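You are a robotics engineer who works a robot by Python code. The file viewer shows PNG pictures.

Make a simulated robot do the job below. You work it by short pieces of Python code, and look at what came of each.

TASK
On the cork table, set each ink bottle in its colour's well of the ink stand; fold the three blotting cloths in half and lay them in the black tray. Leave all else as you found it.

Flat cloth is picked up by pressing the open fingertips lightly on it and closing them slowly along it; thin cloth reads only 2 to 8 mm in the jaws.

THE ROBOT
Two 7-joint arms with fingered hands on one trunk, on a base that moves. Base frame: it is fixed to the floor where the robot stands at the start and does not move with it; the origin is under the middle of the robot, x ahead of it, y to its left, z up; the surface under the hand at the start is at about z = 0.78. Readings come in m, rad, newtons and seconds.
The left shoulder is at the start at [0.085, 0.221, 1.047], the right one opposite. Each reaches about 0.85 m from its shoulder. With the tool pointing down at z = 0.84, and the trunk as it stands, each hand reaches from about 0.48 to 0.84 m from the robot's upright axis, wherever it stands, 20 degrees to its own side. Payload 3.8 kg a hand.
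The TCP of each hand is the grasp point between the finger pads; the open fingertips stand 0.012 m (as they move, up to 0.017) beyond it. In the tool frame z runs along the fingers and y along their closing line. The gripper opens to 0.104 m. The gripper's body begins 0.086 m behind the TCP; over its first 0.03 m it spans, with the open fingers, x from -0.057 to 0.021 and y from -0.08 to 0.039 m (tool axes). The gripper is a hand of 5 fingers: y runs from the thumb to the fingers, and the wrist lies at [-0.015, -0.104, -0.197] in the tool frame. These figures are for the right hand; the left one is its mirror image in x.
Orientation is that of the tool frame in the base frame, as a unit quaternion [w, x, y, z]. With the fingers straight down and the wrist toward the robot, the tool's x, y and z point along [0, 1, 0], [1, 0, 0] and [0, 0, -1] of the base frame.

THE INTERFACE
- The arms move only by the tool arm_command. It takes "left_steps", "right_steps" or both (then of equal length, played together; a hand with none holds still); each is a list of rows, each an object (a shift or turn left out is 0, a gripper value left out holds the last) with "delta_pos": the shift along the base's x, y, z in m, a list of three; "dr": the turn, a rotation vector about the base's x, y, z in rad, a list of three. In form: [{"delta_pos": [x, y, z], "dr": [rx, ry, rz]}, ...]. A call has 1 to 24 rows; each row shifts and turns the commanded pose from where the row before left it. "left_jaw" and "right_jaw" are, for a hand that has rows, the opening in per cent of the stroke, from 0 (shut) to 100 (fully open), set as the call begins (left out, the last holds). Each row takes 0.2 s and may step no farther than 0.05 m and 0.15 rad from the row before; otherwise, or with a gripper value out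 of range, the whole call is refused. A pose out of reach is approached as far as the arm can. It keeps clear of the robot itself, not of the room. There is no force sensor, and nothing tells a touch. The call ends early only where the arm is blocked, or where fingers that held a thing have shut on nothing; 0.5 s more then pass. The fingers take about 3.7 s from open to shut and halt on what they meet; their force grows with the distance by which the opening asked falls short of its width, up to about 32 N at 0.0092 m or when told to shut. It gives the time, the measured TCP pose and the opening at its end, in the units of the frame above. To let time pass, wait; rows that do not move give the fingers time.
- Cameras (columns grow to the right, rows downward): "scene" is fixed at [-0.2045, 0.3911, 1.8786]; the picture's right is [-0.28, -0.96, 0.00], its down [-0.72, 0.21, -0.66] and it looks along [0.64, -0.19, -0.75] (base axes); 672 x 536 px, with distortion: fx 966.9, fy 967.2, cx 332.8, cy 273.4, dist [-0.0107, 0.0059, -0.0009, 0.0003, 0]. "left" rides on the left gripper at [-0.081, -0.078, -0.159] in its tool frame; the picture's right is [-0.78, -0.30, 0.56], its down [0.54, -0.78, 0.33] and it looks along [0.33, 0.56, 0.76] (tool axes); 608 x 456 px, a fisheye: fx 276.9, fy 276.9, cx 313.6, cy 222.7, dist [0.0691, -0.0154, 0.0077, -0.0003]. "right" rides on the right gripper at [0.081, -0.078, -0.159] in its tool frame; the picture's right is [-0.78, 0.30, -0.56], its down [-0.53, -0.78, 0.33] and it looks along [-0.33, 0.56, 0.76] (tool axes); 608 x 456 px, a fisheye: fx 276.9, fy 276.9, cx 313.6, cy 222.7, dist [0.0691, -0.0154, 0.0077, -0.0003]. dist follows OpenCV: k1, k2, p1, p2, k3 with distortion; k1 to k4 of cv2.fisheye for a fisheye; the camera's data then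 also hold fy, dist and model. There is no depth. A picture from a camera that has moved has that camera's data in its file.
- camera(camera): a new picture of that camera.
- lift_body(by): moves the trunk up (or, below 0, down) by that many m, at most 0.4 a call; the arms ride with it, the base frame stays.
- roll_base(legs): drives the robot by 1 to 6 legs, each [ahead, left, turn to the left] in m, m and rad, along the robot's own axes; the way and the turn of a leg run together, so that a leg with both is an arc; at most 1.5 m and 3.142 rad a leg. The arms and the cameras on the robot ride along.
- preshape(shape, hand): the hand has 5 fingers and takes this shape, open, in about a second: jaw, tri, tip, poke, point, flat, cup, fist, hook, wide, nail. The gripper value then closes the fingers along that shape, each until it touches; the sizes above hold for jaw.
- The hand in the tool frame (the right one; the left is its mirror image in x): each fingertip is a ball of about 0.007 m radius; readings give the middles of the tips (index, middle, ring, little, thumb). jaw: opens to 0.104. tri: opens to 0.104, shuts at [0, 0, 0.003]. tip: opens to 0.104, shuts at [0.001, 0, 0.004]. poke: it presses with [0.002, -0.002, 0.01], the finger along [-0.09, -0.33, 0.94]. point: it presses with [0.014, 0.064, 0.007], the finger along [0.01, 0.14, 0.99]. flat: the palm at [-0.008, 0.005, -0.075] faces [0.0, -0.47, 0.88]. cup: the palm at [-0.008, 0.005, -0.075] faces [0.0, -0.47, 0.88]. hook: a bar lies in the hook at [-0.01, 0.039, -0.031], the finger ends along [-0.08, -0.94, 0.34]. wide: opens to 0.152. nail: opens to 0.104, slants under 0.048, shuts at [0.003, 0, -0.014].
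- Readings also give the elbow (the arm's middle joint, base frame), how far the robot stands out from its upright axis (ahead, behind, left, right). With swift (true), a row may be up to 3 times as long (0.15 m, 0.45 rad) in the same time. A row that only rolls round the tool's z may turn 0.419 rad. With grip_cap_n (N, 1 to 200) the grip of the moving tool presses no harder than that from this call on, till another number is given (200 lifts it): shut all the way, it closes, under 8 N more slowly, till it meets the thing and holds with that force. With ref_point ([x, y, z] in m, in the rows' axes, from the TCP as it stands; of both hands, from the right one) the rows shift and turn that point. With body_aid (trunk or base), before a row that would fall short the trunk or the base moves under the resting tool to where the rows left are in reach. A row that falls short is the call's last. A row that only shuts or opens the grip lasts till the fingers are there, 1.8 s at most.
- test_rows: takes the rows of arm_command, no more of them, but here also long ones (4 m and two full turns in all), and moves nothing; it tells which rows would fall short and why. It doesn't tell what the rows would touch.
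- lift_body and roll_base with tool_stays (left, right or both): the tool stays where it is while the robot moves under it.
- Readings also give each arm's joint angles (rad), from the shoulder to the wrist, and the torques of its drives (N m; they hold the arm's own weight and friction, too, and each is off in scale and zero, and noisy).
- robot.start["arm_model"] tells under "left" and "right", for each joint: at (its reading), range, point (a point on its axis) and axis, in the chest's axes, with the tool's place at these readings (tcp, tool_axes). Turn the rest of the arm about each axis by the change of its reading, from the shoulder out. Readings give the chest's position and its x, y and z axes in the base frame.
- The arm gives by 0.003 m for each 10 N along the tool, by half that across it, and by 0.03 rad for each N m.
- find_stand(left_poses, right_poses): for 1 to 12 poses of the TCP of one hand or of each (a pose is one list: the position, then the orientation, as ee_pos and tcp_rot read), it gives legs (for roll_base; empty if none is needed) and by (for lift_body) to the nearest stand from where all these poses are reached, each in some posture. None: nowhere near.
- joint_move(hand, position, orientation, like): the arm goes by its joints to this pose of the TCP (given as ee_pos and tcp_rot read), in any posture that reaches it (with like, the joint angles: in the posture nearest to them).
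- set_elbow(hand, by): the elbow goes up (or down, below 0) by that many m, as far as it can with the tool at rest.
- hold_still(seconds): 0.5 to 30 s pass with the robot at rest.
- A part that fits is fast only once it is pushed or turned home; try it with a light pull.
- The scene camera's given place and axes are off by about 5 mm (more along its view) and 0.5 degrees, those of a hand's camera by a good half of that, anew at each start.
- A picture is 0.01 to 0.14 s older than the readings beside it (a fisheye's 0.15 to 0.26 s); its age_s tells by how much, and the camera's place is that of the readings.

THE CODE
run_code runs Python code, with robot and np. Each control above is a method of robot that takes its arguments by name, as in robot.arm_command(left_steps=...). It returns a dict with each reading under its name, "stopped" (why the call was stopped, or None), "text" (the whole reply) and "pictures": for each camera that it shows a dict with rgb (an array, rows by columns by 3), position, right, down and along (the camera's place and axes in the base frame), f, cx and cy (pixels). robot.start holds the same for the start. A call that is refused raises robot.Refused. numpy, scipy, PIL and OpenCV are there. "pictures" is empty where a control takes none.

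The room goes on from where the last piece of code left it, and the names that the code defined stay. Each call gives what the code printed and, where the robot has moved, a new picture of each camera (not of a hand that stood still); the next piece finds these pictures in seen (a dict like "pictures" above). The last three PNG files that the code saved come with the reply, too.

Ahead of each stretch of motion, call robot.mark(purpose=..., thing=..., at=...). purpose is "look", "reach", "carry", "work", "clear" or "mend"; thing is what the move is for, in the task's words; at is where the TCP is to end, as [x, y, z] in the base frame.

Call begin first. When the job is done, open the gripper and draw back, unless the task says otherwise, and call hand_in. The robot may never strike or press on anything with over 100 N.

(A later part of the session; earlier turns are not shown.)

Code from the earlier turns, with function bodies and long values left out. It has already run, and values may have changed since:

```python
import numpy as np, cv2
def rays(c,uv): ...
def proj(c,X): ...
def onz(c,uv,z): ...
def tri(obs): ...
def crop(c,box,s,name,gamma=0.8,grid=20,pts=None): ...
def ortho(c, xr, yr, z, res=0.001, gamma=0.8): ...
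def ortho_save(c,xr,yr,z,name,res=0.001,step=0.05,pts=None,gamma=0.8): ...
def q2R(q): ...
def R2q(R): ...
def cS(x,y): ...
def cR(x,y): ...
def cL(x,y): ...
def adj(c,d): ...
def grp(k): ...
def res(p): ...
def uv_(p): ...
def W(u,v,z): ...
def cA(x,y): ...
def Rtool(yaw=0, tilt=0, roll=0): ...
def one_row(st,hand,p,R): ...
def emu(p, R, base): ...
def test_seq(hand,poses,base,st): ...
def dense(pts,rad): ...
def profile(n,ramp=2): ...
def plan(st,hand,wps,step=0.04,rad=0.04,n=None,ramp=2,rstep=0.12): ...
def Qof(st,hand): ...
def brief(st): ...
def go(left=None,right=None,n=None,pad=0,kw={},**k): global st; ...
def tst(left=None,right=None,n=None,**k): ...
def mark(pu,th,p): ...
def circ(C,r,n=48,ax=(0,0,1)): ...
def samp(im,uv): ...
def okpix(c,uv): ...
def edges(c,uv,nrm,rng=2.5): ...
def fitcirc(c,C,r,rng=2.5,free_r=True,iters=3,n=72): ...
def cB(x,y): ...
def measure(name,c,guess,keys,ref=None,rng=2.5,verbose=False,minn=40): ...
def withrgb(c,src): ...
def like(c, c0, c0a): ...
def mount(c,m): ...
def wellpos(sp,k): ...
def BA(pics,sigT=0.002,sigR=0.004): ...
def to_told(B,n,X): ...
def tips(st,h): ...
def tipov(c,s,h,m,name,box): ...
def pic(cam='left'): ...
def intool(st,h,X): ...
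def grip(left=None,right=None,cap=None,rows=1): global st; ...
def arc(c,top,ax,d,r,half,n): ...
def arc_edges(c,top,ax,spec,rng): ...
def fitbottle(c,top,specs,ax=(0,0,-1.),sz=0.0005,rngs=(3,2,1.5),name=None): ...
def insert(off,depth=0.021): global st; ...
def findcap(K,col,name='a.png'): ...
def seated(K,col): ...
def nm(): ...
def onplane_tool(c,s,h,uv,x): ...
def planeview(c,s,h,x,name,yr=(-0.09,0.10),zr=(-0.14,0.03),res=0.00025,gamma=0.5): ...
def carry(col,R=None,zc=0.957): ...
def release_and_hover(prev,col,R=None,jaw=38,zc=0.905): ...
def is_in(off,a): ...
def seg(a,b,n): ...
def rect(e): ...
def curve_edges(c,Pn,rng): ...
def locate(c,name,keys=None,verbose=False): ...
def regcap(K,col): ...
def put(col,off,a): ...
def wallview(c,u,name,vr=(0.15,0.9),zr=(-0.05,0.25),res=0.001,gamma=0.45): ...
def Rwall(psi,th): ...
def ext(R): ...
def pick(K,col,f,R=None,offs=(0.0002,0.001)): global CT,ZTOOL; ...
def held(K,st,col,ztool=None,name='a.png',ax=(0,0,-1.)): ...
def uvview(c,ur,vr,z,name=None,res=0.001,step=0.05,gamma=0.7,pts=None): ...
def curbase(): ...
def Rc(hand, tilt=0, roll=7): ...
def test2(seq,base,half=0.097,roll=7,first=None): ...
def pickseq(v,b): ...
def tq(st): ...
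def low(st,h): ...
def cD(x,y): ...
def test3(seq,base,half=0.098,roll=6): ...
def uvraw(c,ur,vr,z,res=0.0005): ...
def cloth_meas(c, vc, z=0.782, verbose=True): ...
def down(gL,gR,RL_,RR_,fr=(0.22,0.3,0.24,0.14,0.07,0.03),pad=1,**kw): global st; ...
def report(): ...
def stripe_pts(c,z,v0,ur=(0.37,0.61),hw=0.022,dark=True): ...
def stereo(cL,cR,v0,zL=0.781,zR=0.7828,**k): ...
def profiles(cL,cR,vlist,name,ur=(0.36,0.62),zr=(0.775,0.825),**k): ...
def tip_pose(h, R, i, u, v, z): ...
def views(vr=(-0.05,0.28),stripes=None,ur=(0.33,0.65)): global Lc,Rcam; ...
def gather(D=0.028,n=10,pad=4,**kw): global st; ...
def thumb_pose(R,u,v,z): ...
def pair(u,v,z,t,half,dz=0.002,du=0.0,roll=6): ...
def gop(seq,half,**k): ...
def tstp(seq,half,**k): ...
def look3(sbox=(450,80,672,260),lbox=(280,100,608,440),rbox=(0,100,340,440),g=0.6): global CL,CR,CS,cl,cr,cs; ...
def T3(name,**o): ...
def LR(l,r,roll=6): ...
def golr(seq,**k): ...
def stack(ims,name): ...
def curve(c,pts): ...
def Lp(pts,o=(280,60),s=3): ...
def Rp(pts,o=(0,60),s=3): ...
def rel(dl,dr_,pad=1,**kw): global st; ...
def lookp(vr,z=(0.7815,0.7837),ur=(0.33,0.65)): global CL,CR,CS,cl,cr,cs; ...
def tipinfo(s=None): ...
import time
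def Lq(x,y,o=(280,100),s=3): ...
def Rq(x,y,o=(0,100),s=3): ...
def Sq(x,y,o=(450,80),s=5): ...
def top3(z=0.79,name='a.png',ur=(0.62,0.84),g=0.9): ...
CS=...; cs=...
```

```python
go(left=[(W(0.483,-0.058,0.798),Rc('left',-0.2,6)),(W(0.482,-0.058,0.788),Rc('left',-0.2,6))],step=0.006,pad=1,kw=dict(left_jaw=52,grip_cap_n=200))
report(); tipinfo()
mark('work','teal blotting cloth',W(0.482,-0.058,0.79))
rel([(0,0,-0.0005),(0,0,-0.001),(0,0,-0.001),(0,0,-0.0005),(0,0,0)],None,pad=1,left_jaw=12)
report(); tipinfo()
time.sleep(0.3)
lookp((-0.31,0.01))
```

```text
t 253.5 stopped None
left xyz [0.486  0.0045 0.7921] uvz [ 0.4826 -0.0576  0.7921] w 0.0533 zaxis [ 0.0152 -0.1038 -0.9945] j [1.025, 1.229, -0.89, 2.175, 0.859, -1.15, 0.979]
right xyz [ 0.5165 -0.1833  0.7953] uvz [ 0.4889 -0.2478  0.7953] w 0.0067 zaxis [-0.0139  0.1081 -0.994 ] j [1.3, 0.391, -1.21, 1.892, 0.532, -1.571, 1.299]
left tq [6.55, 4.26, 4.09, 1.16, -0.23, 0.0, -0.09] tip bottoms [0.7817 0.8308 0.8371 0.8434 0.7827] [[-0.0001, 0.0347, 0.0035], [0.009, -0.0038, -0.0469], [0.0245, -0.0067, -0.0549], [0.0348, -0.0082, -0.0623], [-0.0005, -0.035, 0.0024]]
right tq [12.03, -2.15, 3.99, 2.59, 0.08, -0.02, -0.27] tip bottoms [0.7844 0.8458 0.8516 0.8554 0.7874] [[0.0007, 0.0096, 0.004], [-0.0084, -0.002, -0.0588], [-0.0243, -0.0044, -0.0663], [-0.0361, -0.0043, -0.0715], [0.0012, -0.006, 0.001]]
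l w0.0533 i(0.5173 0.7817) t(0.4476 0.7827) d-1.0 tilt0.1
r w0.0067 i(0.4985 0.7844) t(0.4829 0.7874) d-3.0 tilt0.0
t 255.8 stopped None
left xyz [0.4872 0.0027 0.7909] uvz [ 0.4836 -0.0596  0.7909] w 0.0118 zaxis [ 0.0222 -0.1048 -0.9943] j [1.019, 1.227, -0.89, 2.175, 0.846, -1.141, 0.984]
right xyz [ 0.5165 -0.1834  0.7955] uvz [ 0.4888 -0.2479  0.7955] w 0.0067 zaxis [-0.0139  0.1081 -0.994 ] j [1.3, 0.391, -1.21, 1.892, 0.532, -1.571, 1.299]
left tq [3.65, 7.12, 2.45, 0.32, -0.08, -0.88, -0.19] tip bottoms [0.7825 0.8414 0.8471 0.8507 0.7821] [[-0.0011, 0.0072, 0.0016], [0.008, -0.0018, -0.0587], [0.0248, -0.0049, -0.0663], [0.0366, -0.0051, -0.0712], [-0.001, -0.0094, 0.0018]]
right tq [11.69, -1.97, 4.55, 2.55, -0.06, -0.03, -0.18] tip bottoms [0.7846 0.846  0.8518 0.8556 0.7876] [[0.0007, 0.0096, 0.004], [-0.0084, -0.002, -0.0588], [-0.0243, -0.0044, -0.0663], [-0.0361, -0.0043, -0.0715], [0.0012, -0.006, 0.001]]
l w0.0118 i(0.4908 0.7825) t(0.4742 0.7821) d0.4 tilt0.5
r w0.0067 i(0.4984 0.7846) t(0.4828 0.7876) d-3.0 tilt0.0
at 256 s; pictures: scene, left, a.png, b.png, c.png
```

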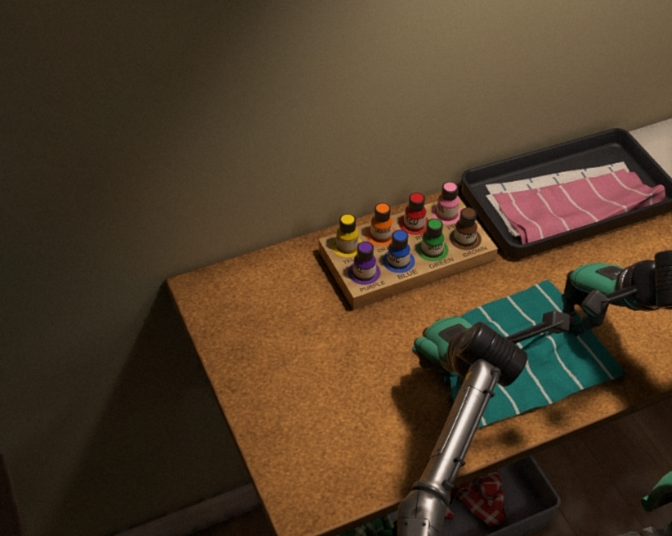

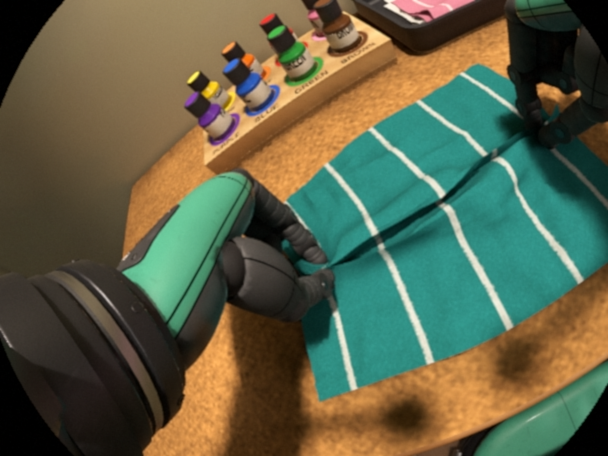

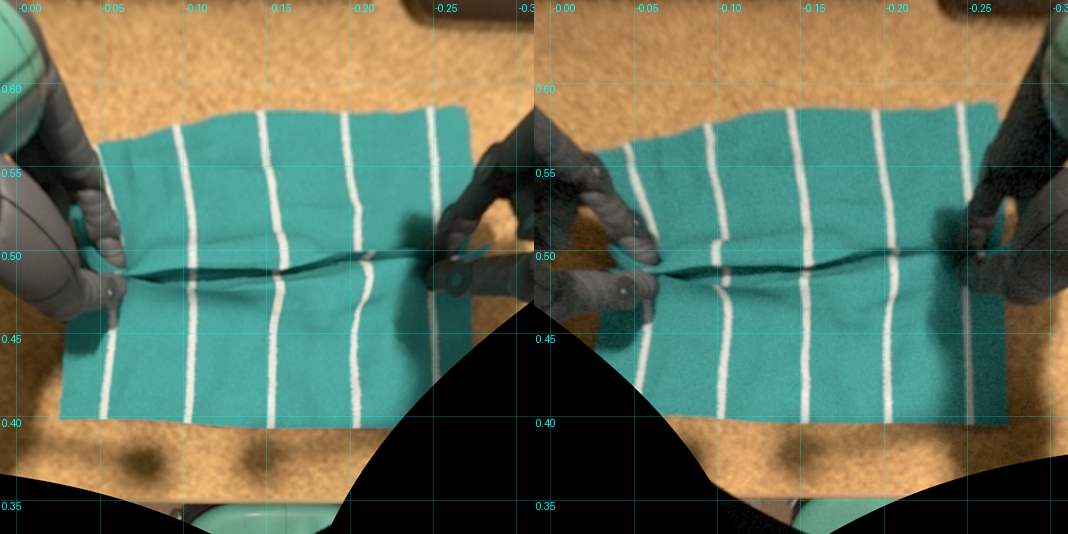

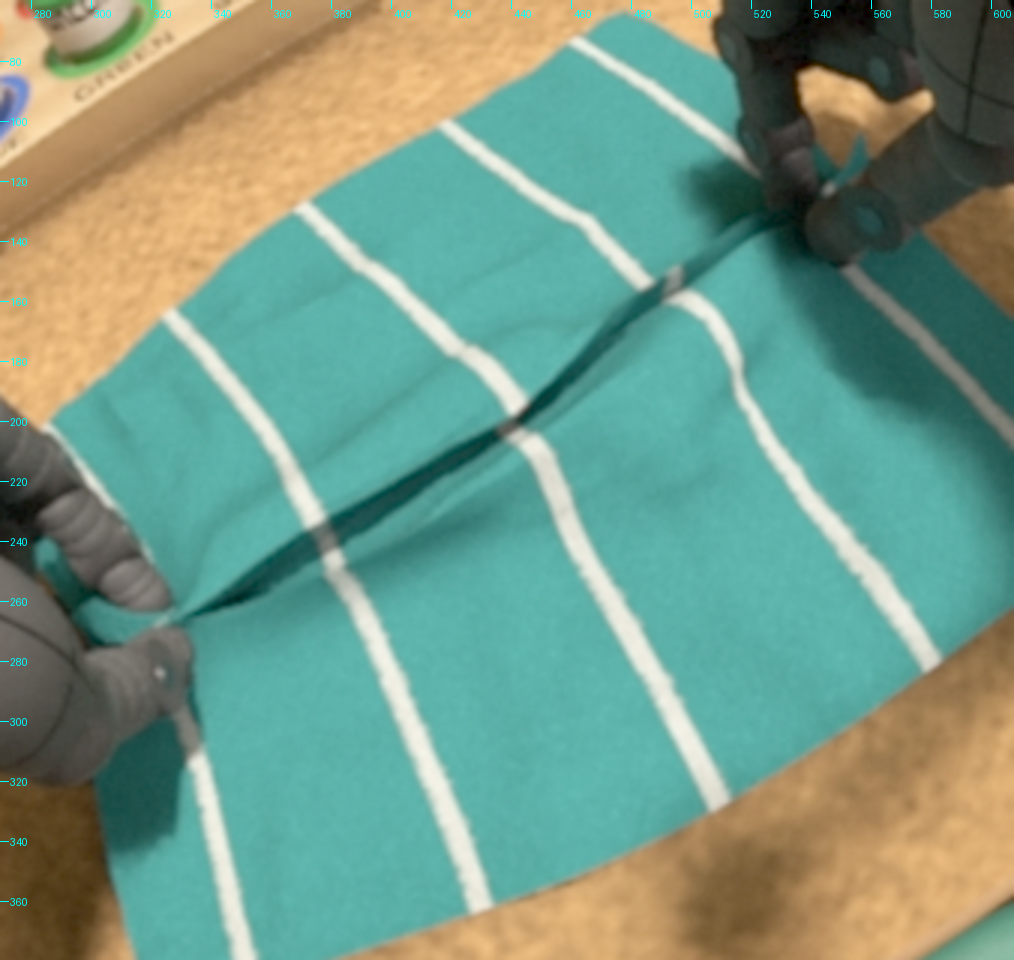

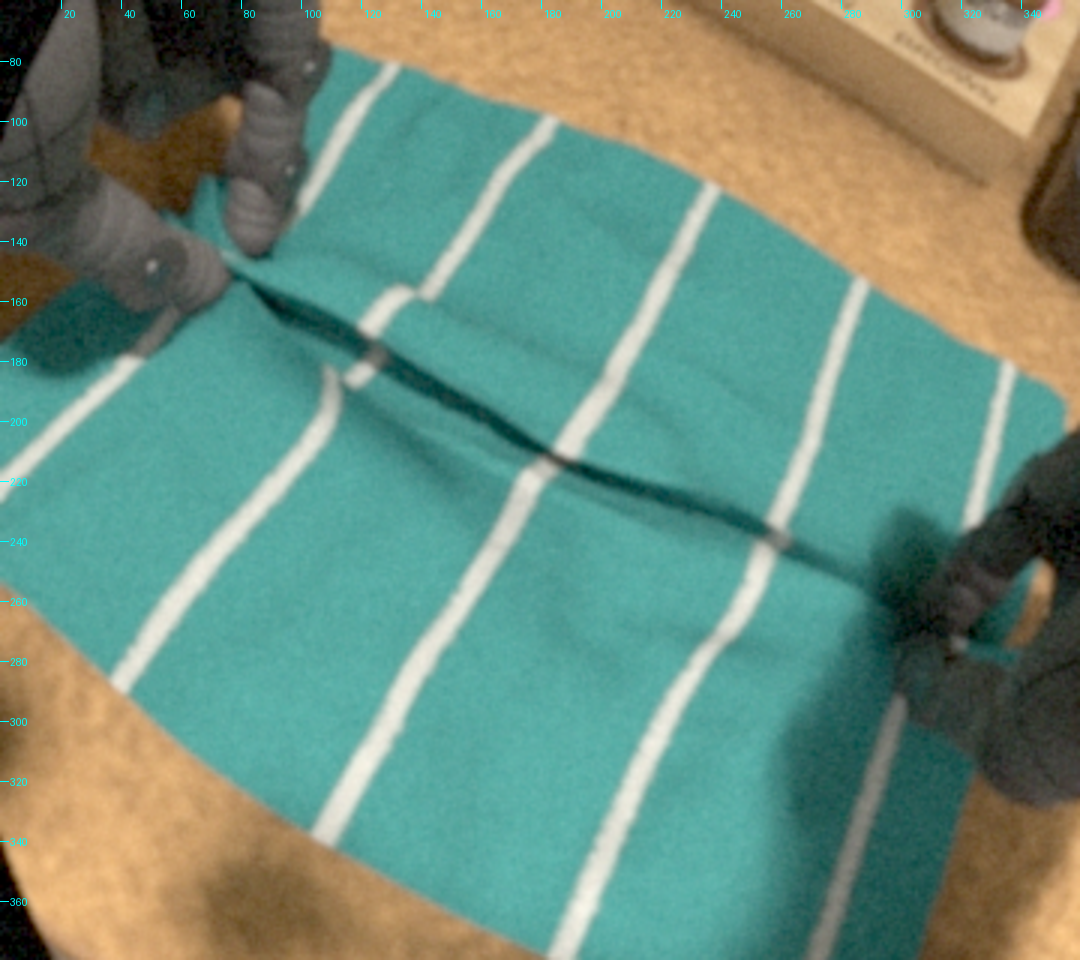

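```python
rel([(0,0,0.001),(0,0,0.0015),(0,0,0)],None,pad=0,left_jaw=0,grip_cap_n=14)
tipinfo()
mark('carry','teal blotting cloth',W(0.69,-0.295,0.845))
dz=[0.002,0.003,0.005,0.007,0.008,0.008,0.007]
rel([(0.0005,0,d+0.0003) for d in dz],[(-0.0002,0,d-0.0002) for d in dz],pad=1)
report(); tipinfo()
lookp((-0.31,0.01))
```

```text
l w0.0092 i(0.4897 0.7812) t(0.4731 0.7828) d-1.6 tilt0.3
r w0.0067 i(0.4986 0.7846) t(0.4830 0.7876) d-3.0 tilt0.0
t 259.0 stopped None
left xyz [0.4887 0.0054 0.8294] uvz [ 0.4854 -0.0571  0.8294] w 0.0092 zaxis [ 0.0137 -0.1025 -0.9946] j [1.087, 1.223, -0.836, 2.185, 0.944, -1.236, 0.944]
right xyz [ 0.5151 -0.1832  0.8314] uvz [ 0.4875 -0.2475  0.8314] w 0.0063 zaxis [-0.0181  0.1063 -0.9942] j [1.347, 0.37, -1.155, 1.911, 0.588, -1.648, 1.278]
left tq [9.68, 4.85, 7.71, 1.49, -0.46, 0.35, -0.04] tip bottoms [0.819  0.8805 0.8849 0.8884 0.8207] [[-0.0002, 0.0072, 0.0034], [0.0084, -0.0015, -0.0593], [0.0252, -0.004, -0.0655], [0.0368, -0.0051, -0.0702], [-0.001, -0.0094, 0.0018]]
right tq [15.26, -3.1, 6.26, 3.41, -0.61, 0.34, -0.13] tip bottoms [0.8205 0.882  0.8877 0.8916 0.8236] [[0.0007, 0.0096, 0.004], [-0.0084, -0.002, -0.0588], [-0.0243, -0.0044, -0.0663], [-0.0361, -0.0043, -0.0715], [0.0012, -0.006, 0.001]]
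l w0.0092 i(0.4926 0.8190) t(0.4760 0.8207) d-1.7 tilt0.0
r w0.0063 i(0.4971 0.8205) t(0.4815 0.8236) d-3.1 tilt-0.3
at 259 s; pictures: scene, right, left, a.png, b.png, c.png
```

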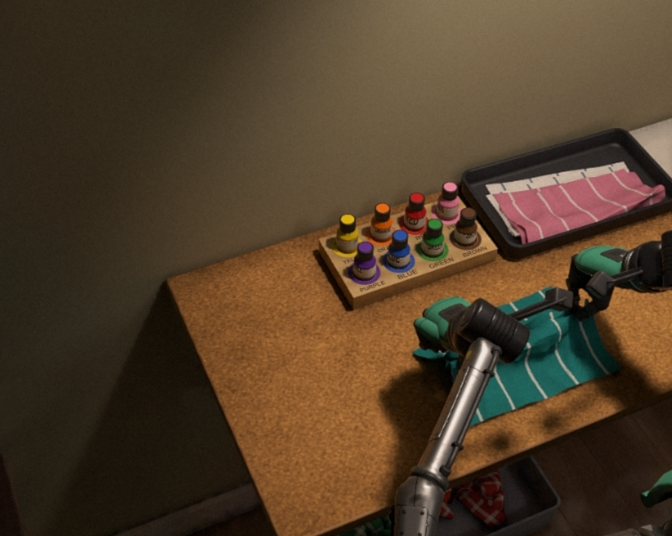

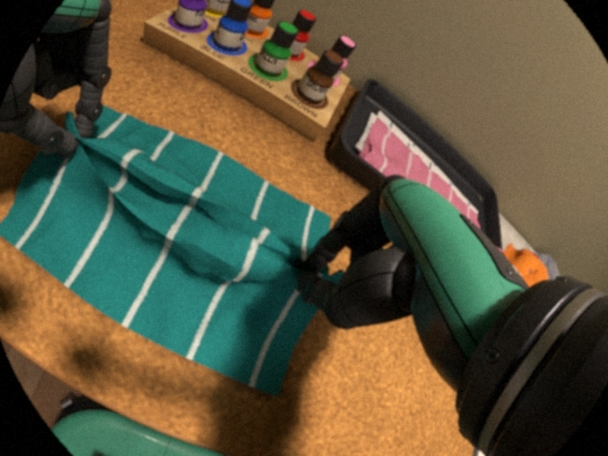

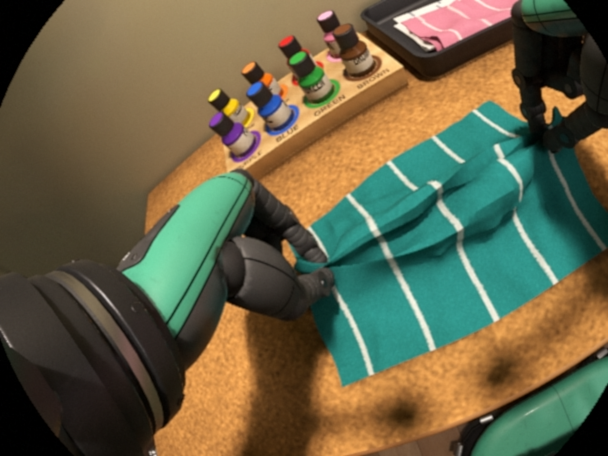

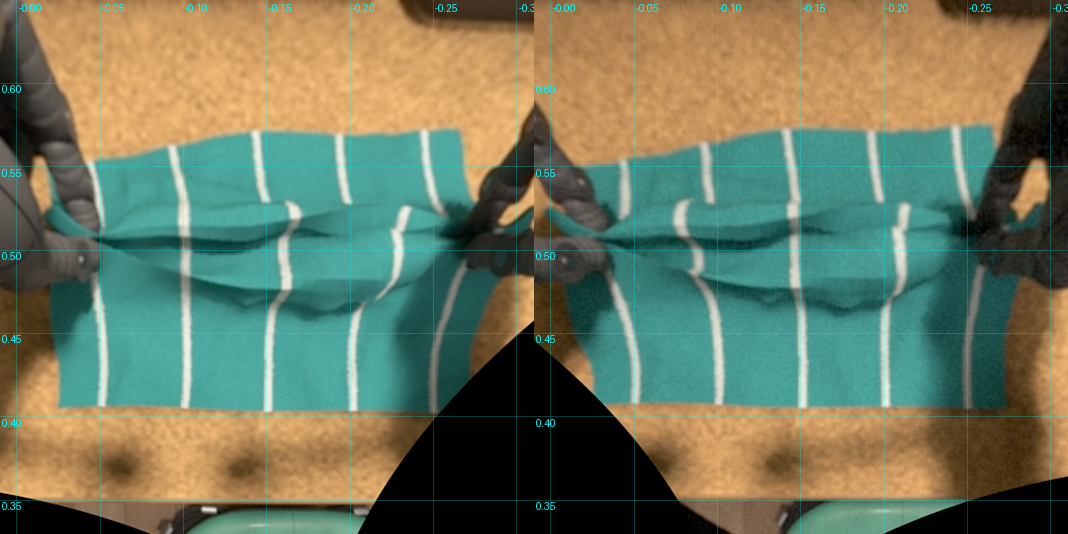

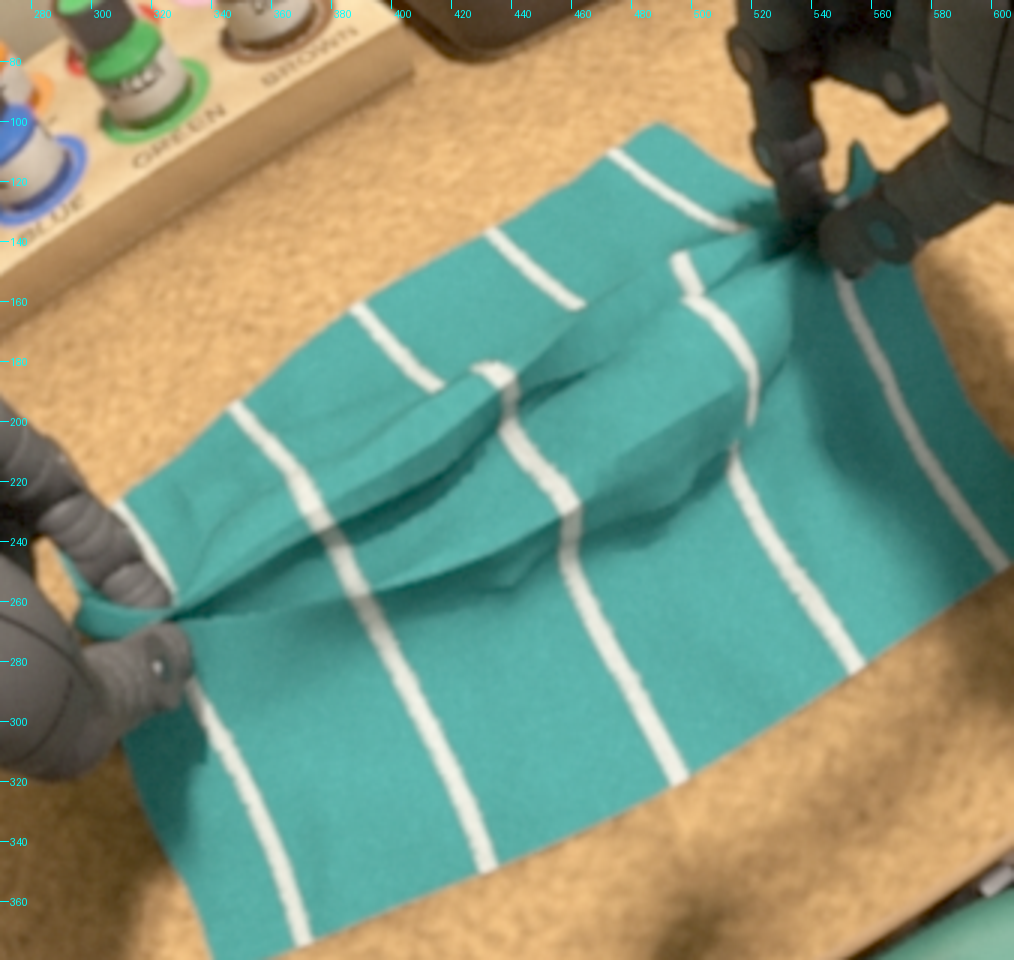

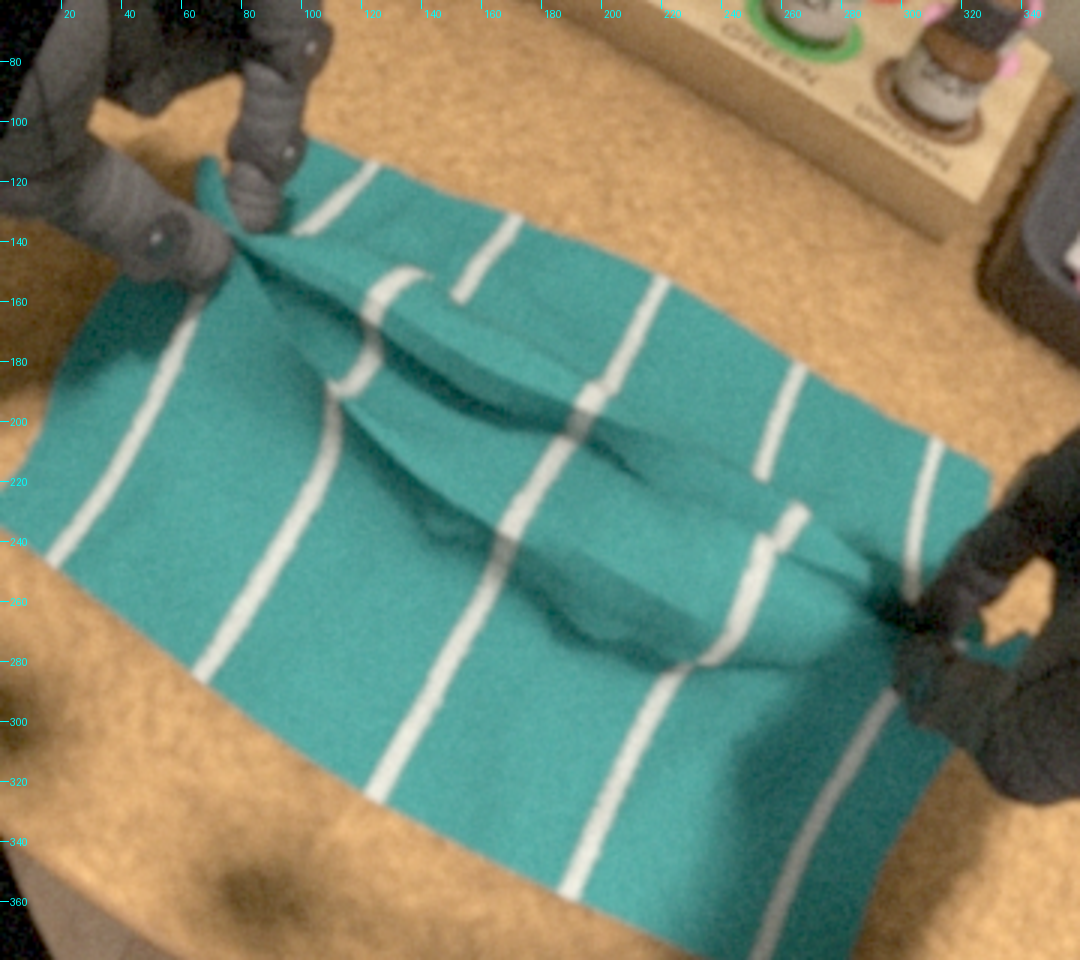

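```python
HT=0.095
seq=[(0.488,-0.157,0.885,0),(0.50,-0.21,0.935,1),(0.55,-0.345,0.955,6),(0.64,-0.39,0.957,15),(0.74,-0.393,0.95,26),(0.786,-0.393,0.928,31)]
if tstp(seq,HT,step=0.026):
    gop(seq,HT,step=0.026,pad=0)
    report(); tipinfo()
    time.sleep(0.8)
    look3()
```

```text
23 rows: every row is in reach
t 264.9 stopped None
left xyz [ 0.8182 -0.195   0.9271] uvz [ 0.7866 -0.2979  0.9271] w 0.0092 zaxis [ 0.5227 -0.0443 -0.8514] j [1.627, 0.073, -1.148, 0.866, 0.302, -0.819, 1.019]
right xyz [ 0.8411 -0.3833  0.9299] uvz [ 0.7852 -0.4876  0.9299] w 0.0059 zaxis [ 0.4921  0.1699 -0.8538] j [1.445, 0.51, -0.85, 1.134, 0.576, -0.744, 0.559]
left tq [17.96, -0.44, 5.12, 3.68, -0.62, 0.54, -0.02] tip bottoms [0.9215 0.969  0.9714 0.9737 0.9143] [[-0.0016, 0.0069, 0.0027], [0.0084, -0.0015, -0.0593], [0.0252, -0.004, -0.0655], [0.0368, -0.0051, -0.0702], [-0.0002, -0.0089, 0.0014]]
right tq [20.24, 0.25, 5.66, 4.76, -0.28, 1.09, -0.15] tip bottoms [0.9245 0.9713 0.975  0.9785 0.9191] [[0.0007, 0.0096, 0.004], [-0.0084, -0.002, -0.0588], [-0.0243, -0.0044, -0.0663], [-0.0361, -0.0043, -0.0715], [0.0012, -0.006, 0.001]]
l w0.0092 i(0.7938 0.9215) t(0.7797 0.9143) d7.2 tilt30.8
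r w0.0059 i(0.7955 0.9245) t(0.7805 0.9191) d5.4 tilt30.6
at 265 s; pictures: scene, right, left, a.png, b.png, c.png
```

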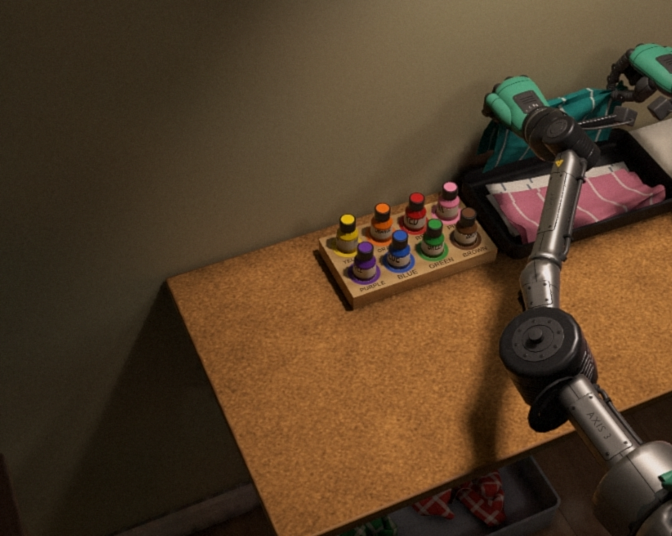

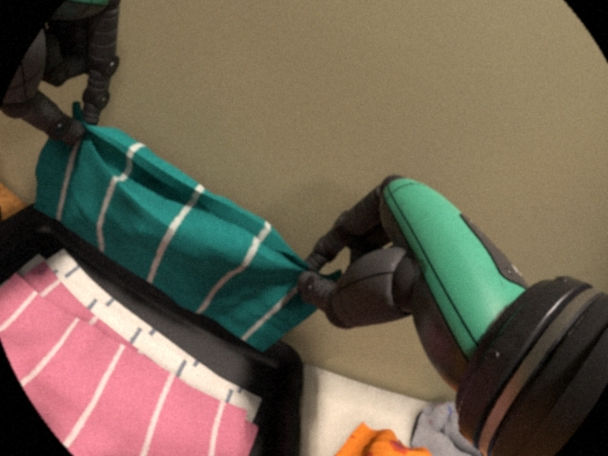

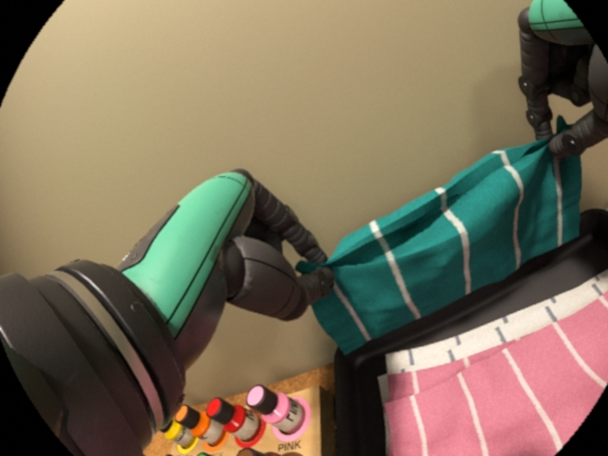

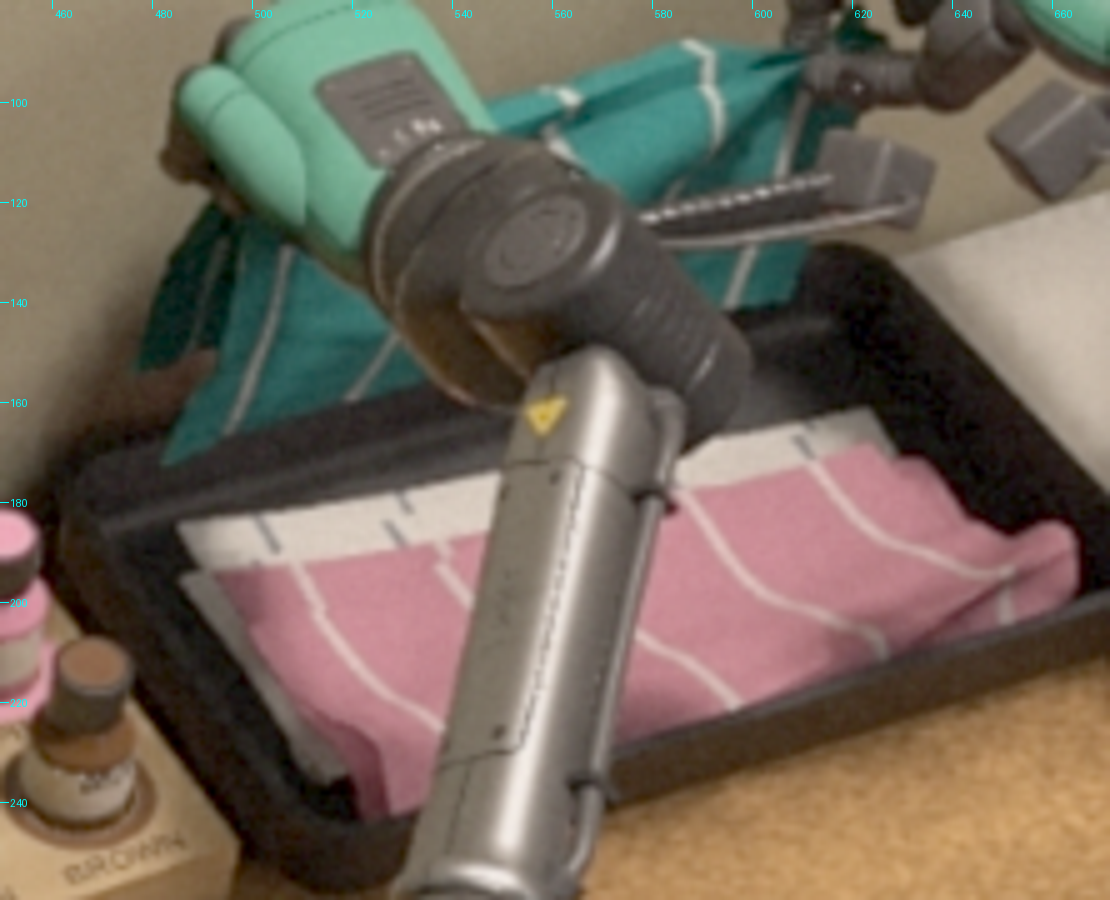

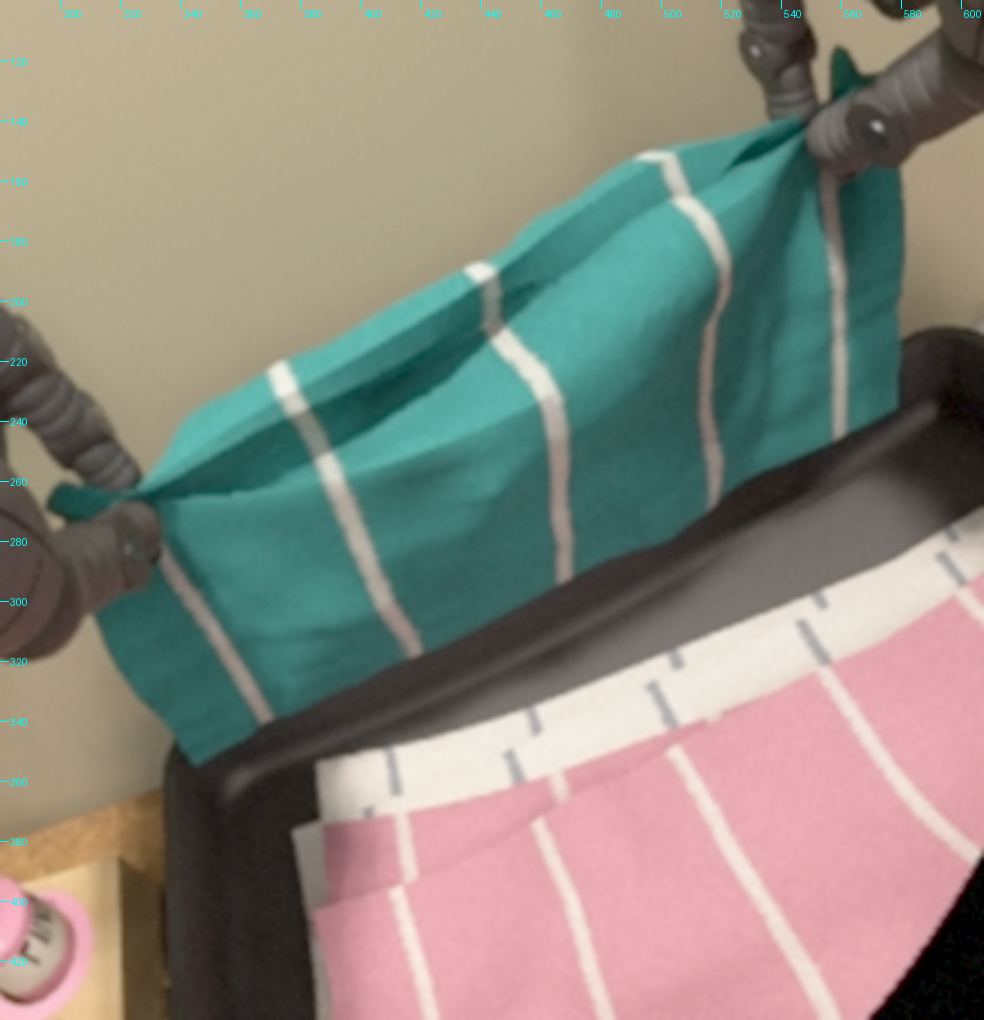

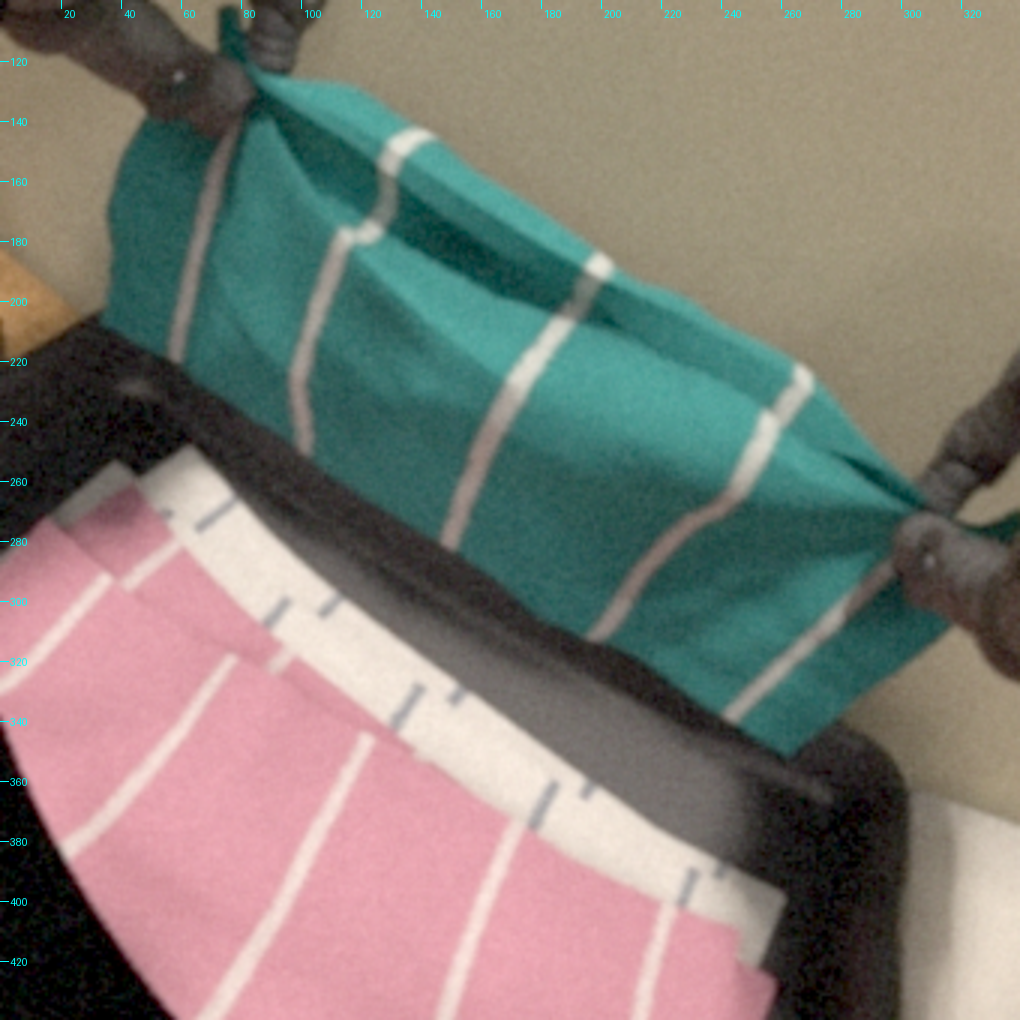

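```python
T3('nl',l=Lq(197,766),r=Rq(103,320),s=Sq(163,465))
T3('s1',l=Lq(267,722),r=Rq(176,361),s=Sq(228,436))
T3('s2',l=Lq(417,657),r=Rq(305,455),s=Sq(350,400))
T3('s3',l=Lq(564,583),r=Rq(449,549))
T3('s4',l=Lq(712,508),r=Rq(595,640))
T3('s5',l=Lq(840,439),r=Rq(731,721),s=Sq(731,306))
T3('nr',l=Lq(897,406),r=Rq(790,756),s=Sq(797,299))
T3('top s3',l=Lq(481,269),r=Rq(598,265),s=Sq(567,96))
T3('top s4',l=Lq(658,157),r=Rq(803,376),s=Sq(697,48))
for z in (0.83,0.84,0.85,0.86): print(z,np.round(uv_(onz(CS,[Sq(138,368)],z)),4))
```

```text
nl [[ 0.7858 -0.262   0.8329]] [0.0063 0.0072 0.0016]
s1 [[ 0.7906 -0.2881  0.8324]] [0.005  0.0067 0.002 ]
s2 [[ 0.7937 -0.3366  0.8271]] [0.0053 0.0063 0.0015]
s3 [[ 0.7902 -0.3868  0.831 ]] [0.005 0.005]
s4 [[ 0.7892 -0.4357  0.8276]] [0.005 0.005]
s5 [[ 0.7931 -0.4859  0.8149]] [0.0044 0.0052 0.001 ]
nr [[ 0.7887 -0.5075  0.8157]] [0.0032 0.0057 0.0025]
top s3 [[ 0.7896 -0.3951  0.9355]] [0.0042 0.0057 0.0024]
top s4 [[ 0.7917 -0.4446  0.9363]] [0.0048 0.0057 0.0021]
0.83 [[ 0.8304 -0.278   0.83  ]]
0.84 [[ 0.8209 -0.2714  0.84  ]]
0.85 [[ 0.8114 -0.2647  0.85  ]]
0.86 [[ 0.802 -0.258  0.86 ]]
at 265 s; pictures: none, as the robot has not moved
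```

```python
vl,vr=-0.299,-0.489
seq=[((0.784,vl,0.897,31),(0.784,vr,0.908,31)),
     ((0.772,vl,0.878,30),(0.768,vr,0.893,30)),
     ((0.741,vl,0.861,27),(0.738,vr,0.875,27))]
golr(seq,step=0.009,pad=2)
report()
look3(sbox=(450,90,672,270),lbox=(280,60,608,400),rbox=(0,60,340,400),g=0.5)
```

```text
t 268.1 stopped None
left xyz [ 0.773  -0.2029  0.8615] uvz [ 0.7407 -0.3     0.8615] w 0.0092 zaxis [ 0.4577 -0.0454 -0.888 ] j [1.504, 0.185, -1.204, 1.114, 0.262, -0.929, 1.121]
right xyz [ 0.7952 -0.391   0.875 ] uvz [ 0.7387 -0.4894  0.875 ] w 0.0059 zaxis [ 0.4398  0.1574 -0.8842] j [1.292, 0.632, -0.859, 1.37, 0.518, -0.799, 0.686]
left tq [17.02, -1.76, 6.22, 3.44, -0.68, 0.43, -0.02] tip bottoms [0.8554 0.9057 0.9086 0.9113 0.8493] [[-0.0016, 0.0069, 0.0027], [0.0084, -0.0015, -0.0593], [0.0252, -0.004, -0.0655], [0.0368, -0.0051, -0.0702], [-0.0002, -0.0089, 0.0014]]
right tq [17.92, -0.19, 7.08, 3.48, -0.28, 1.09, -0.25] tip bottoms [0.8689 0.9183 0.9224 0.926  0.8645] [[0.0007, 0.0096, 0.004], [-0.0084, -0.002, -0.0588], [-0.0243, -0.0044, -0.0663], [-0.0361, -0.0043, -0.0715], [0.0012, -0.006, 0.001]]
at 268 s; pictures: scene, right, left, a.png, b.png, c.png
```

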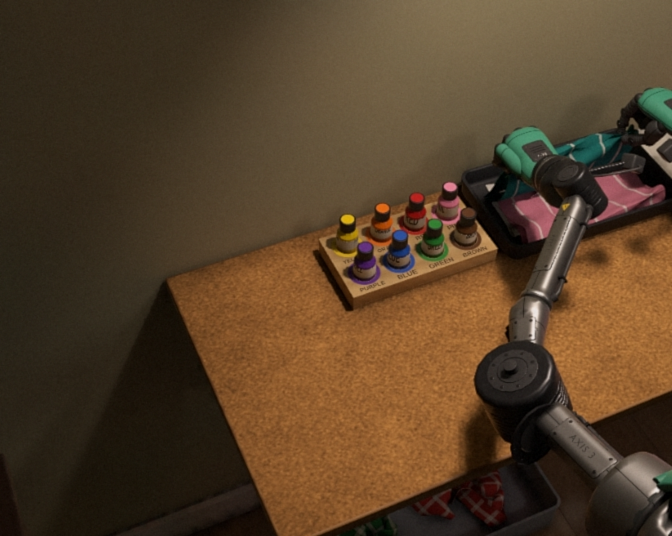

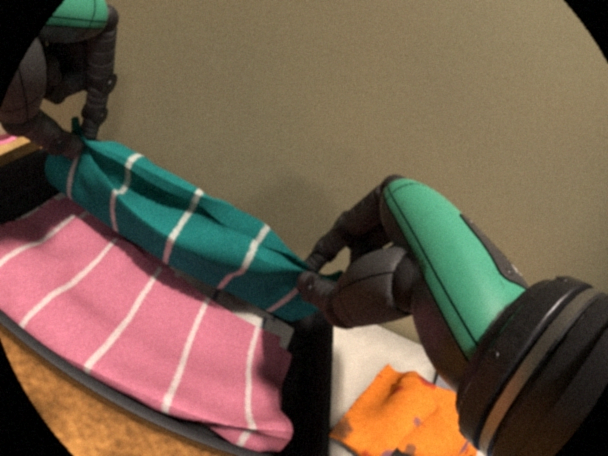

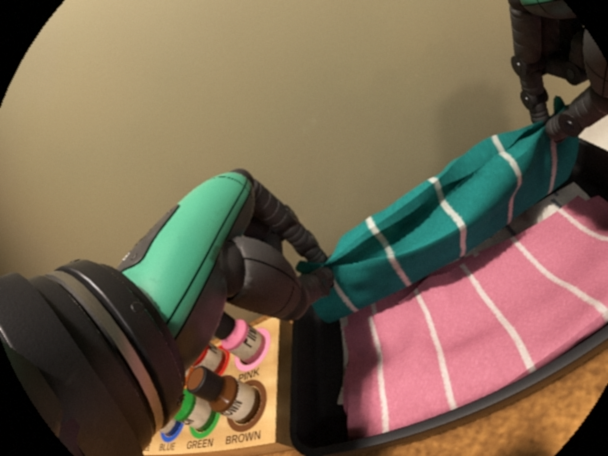

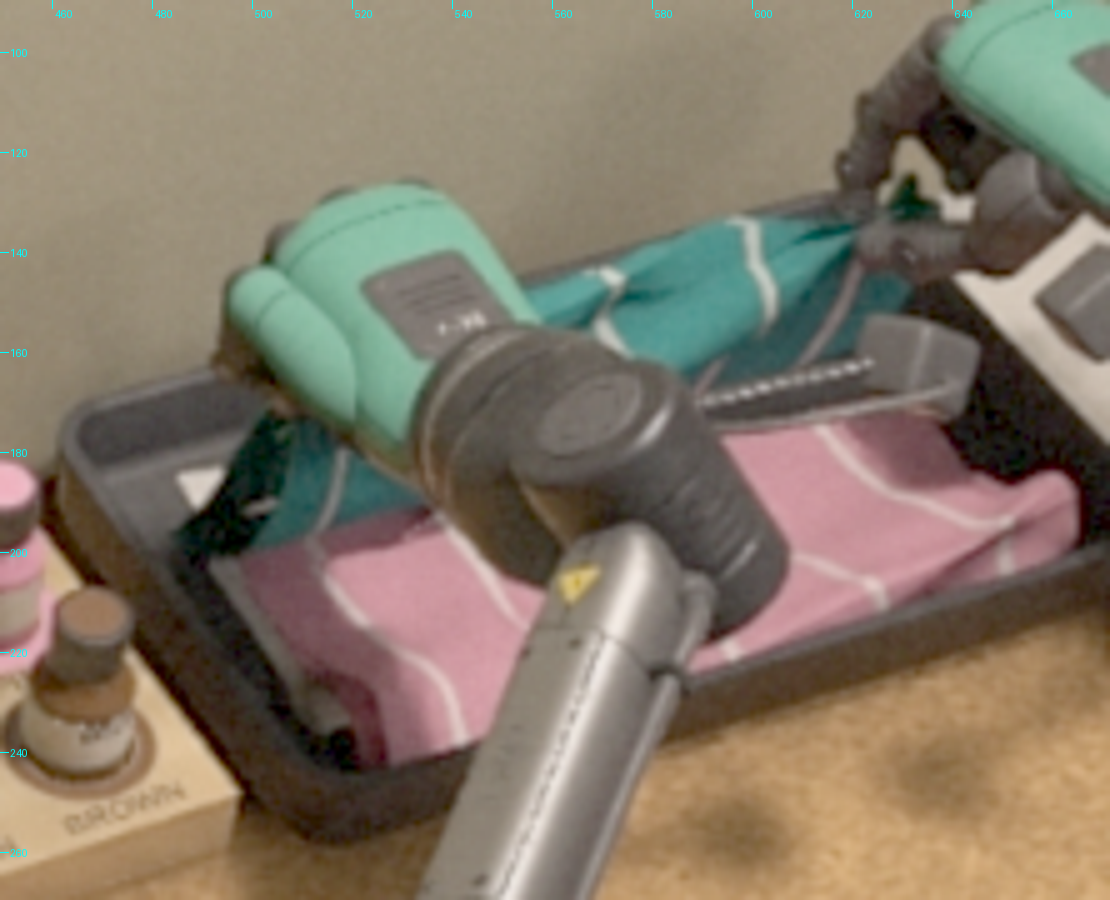

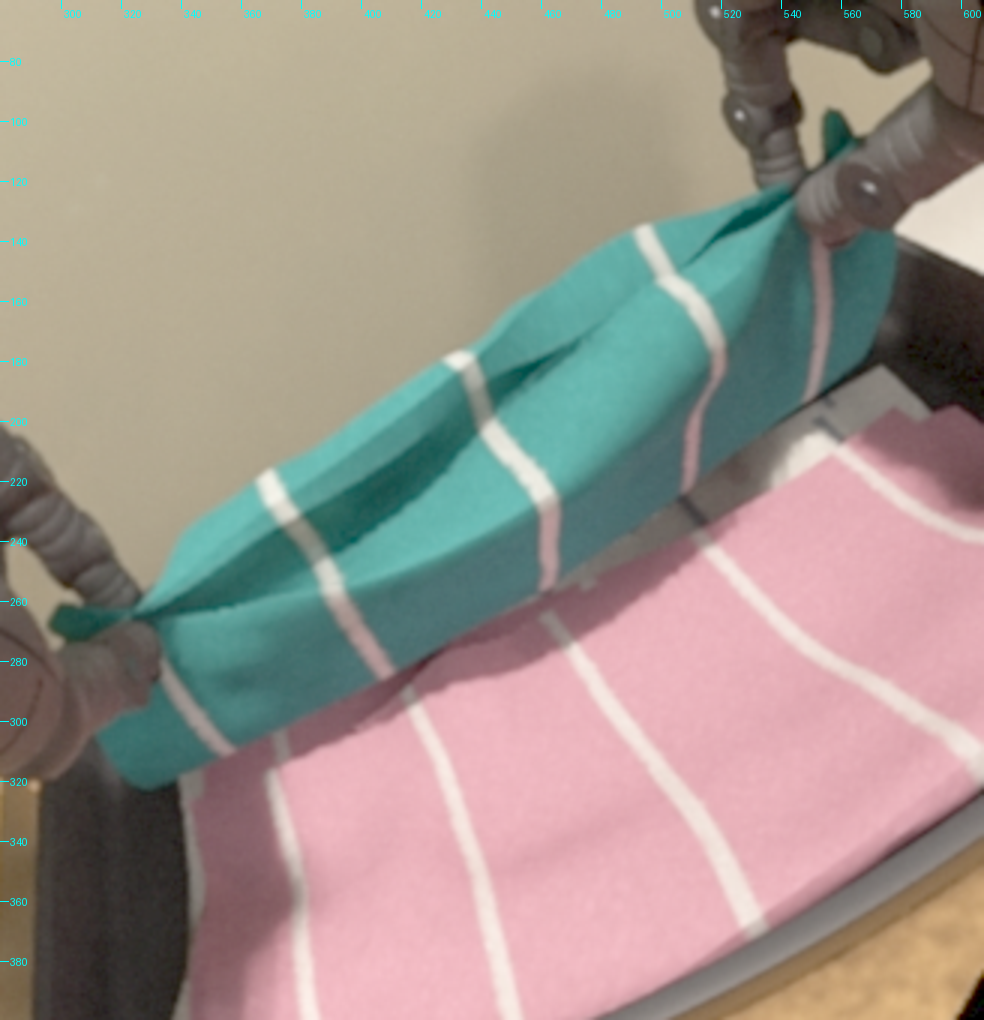

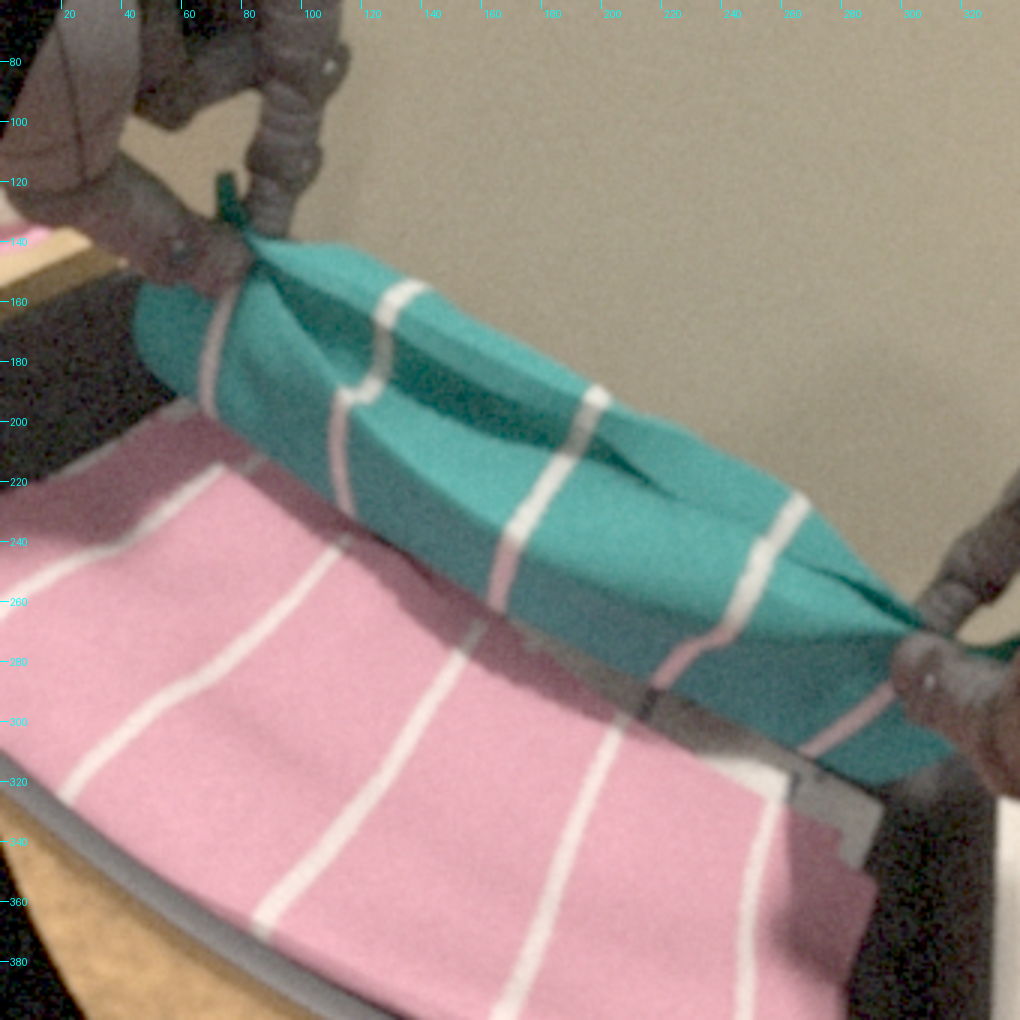

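```python
acc=np.mean([pic('scene')['rgb'].astype(float) for _ in range(4)],axis=0)
c2=dict(cs); c2['rgb']=acc.astype(np.uint8)
crop(c2,(470,160,540,215),16,'a.png',gamma=0.4,grid=10)
for p in [Sq(175,540,(450,90)),Sq(235,555,(450,90))]:
    print(np.round(uv_(onz(CS,[p],0.79)),4))
```

```text
[[ 0.7695 -0.2623  0.79  ]]
[[ 0.7556 -0.2765  0.79  ]]
at 268 s; pictures: a.png
```

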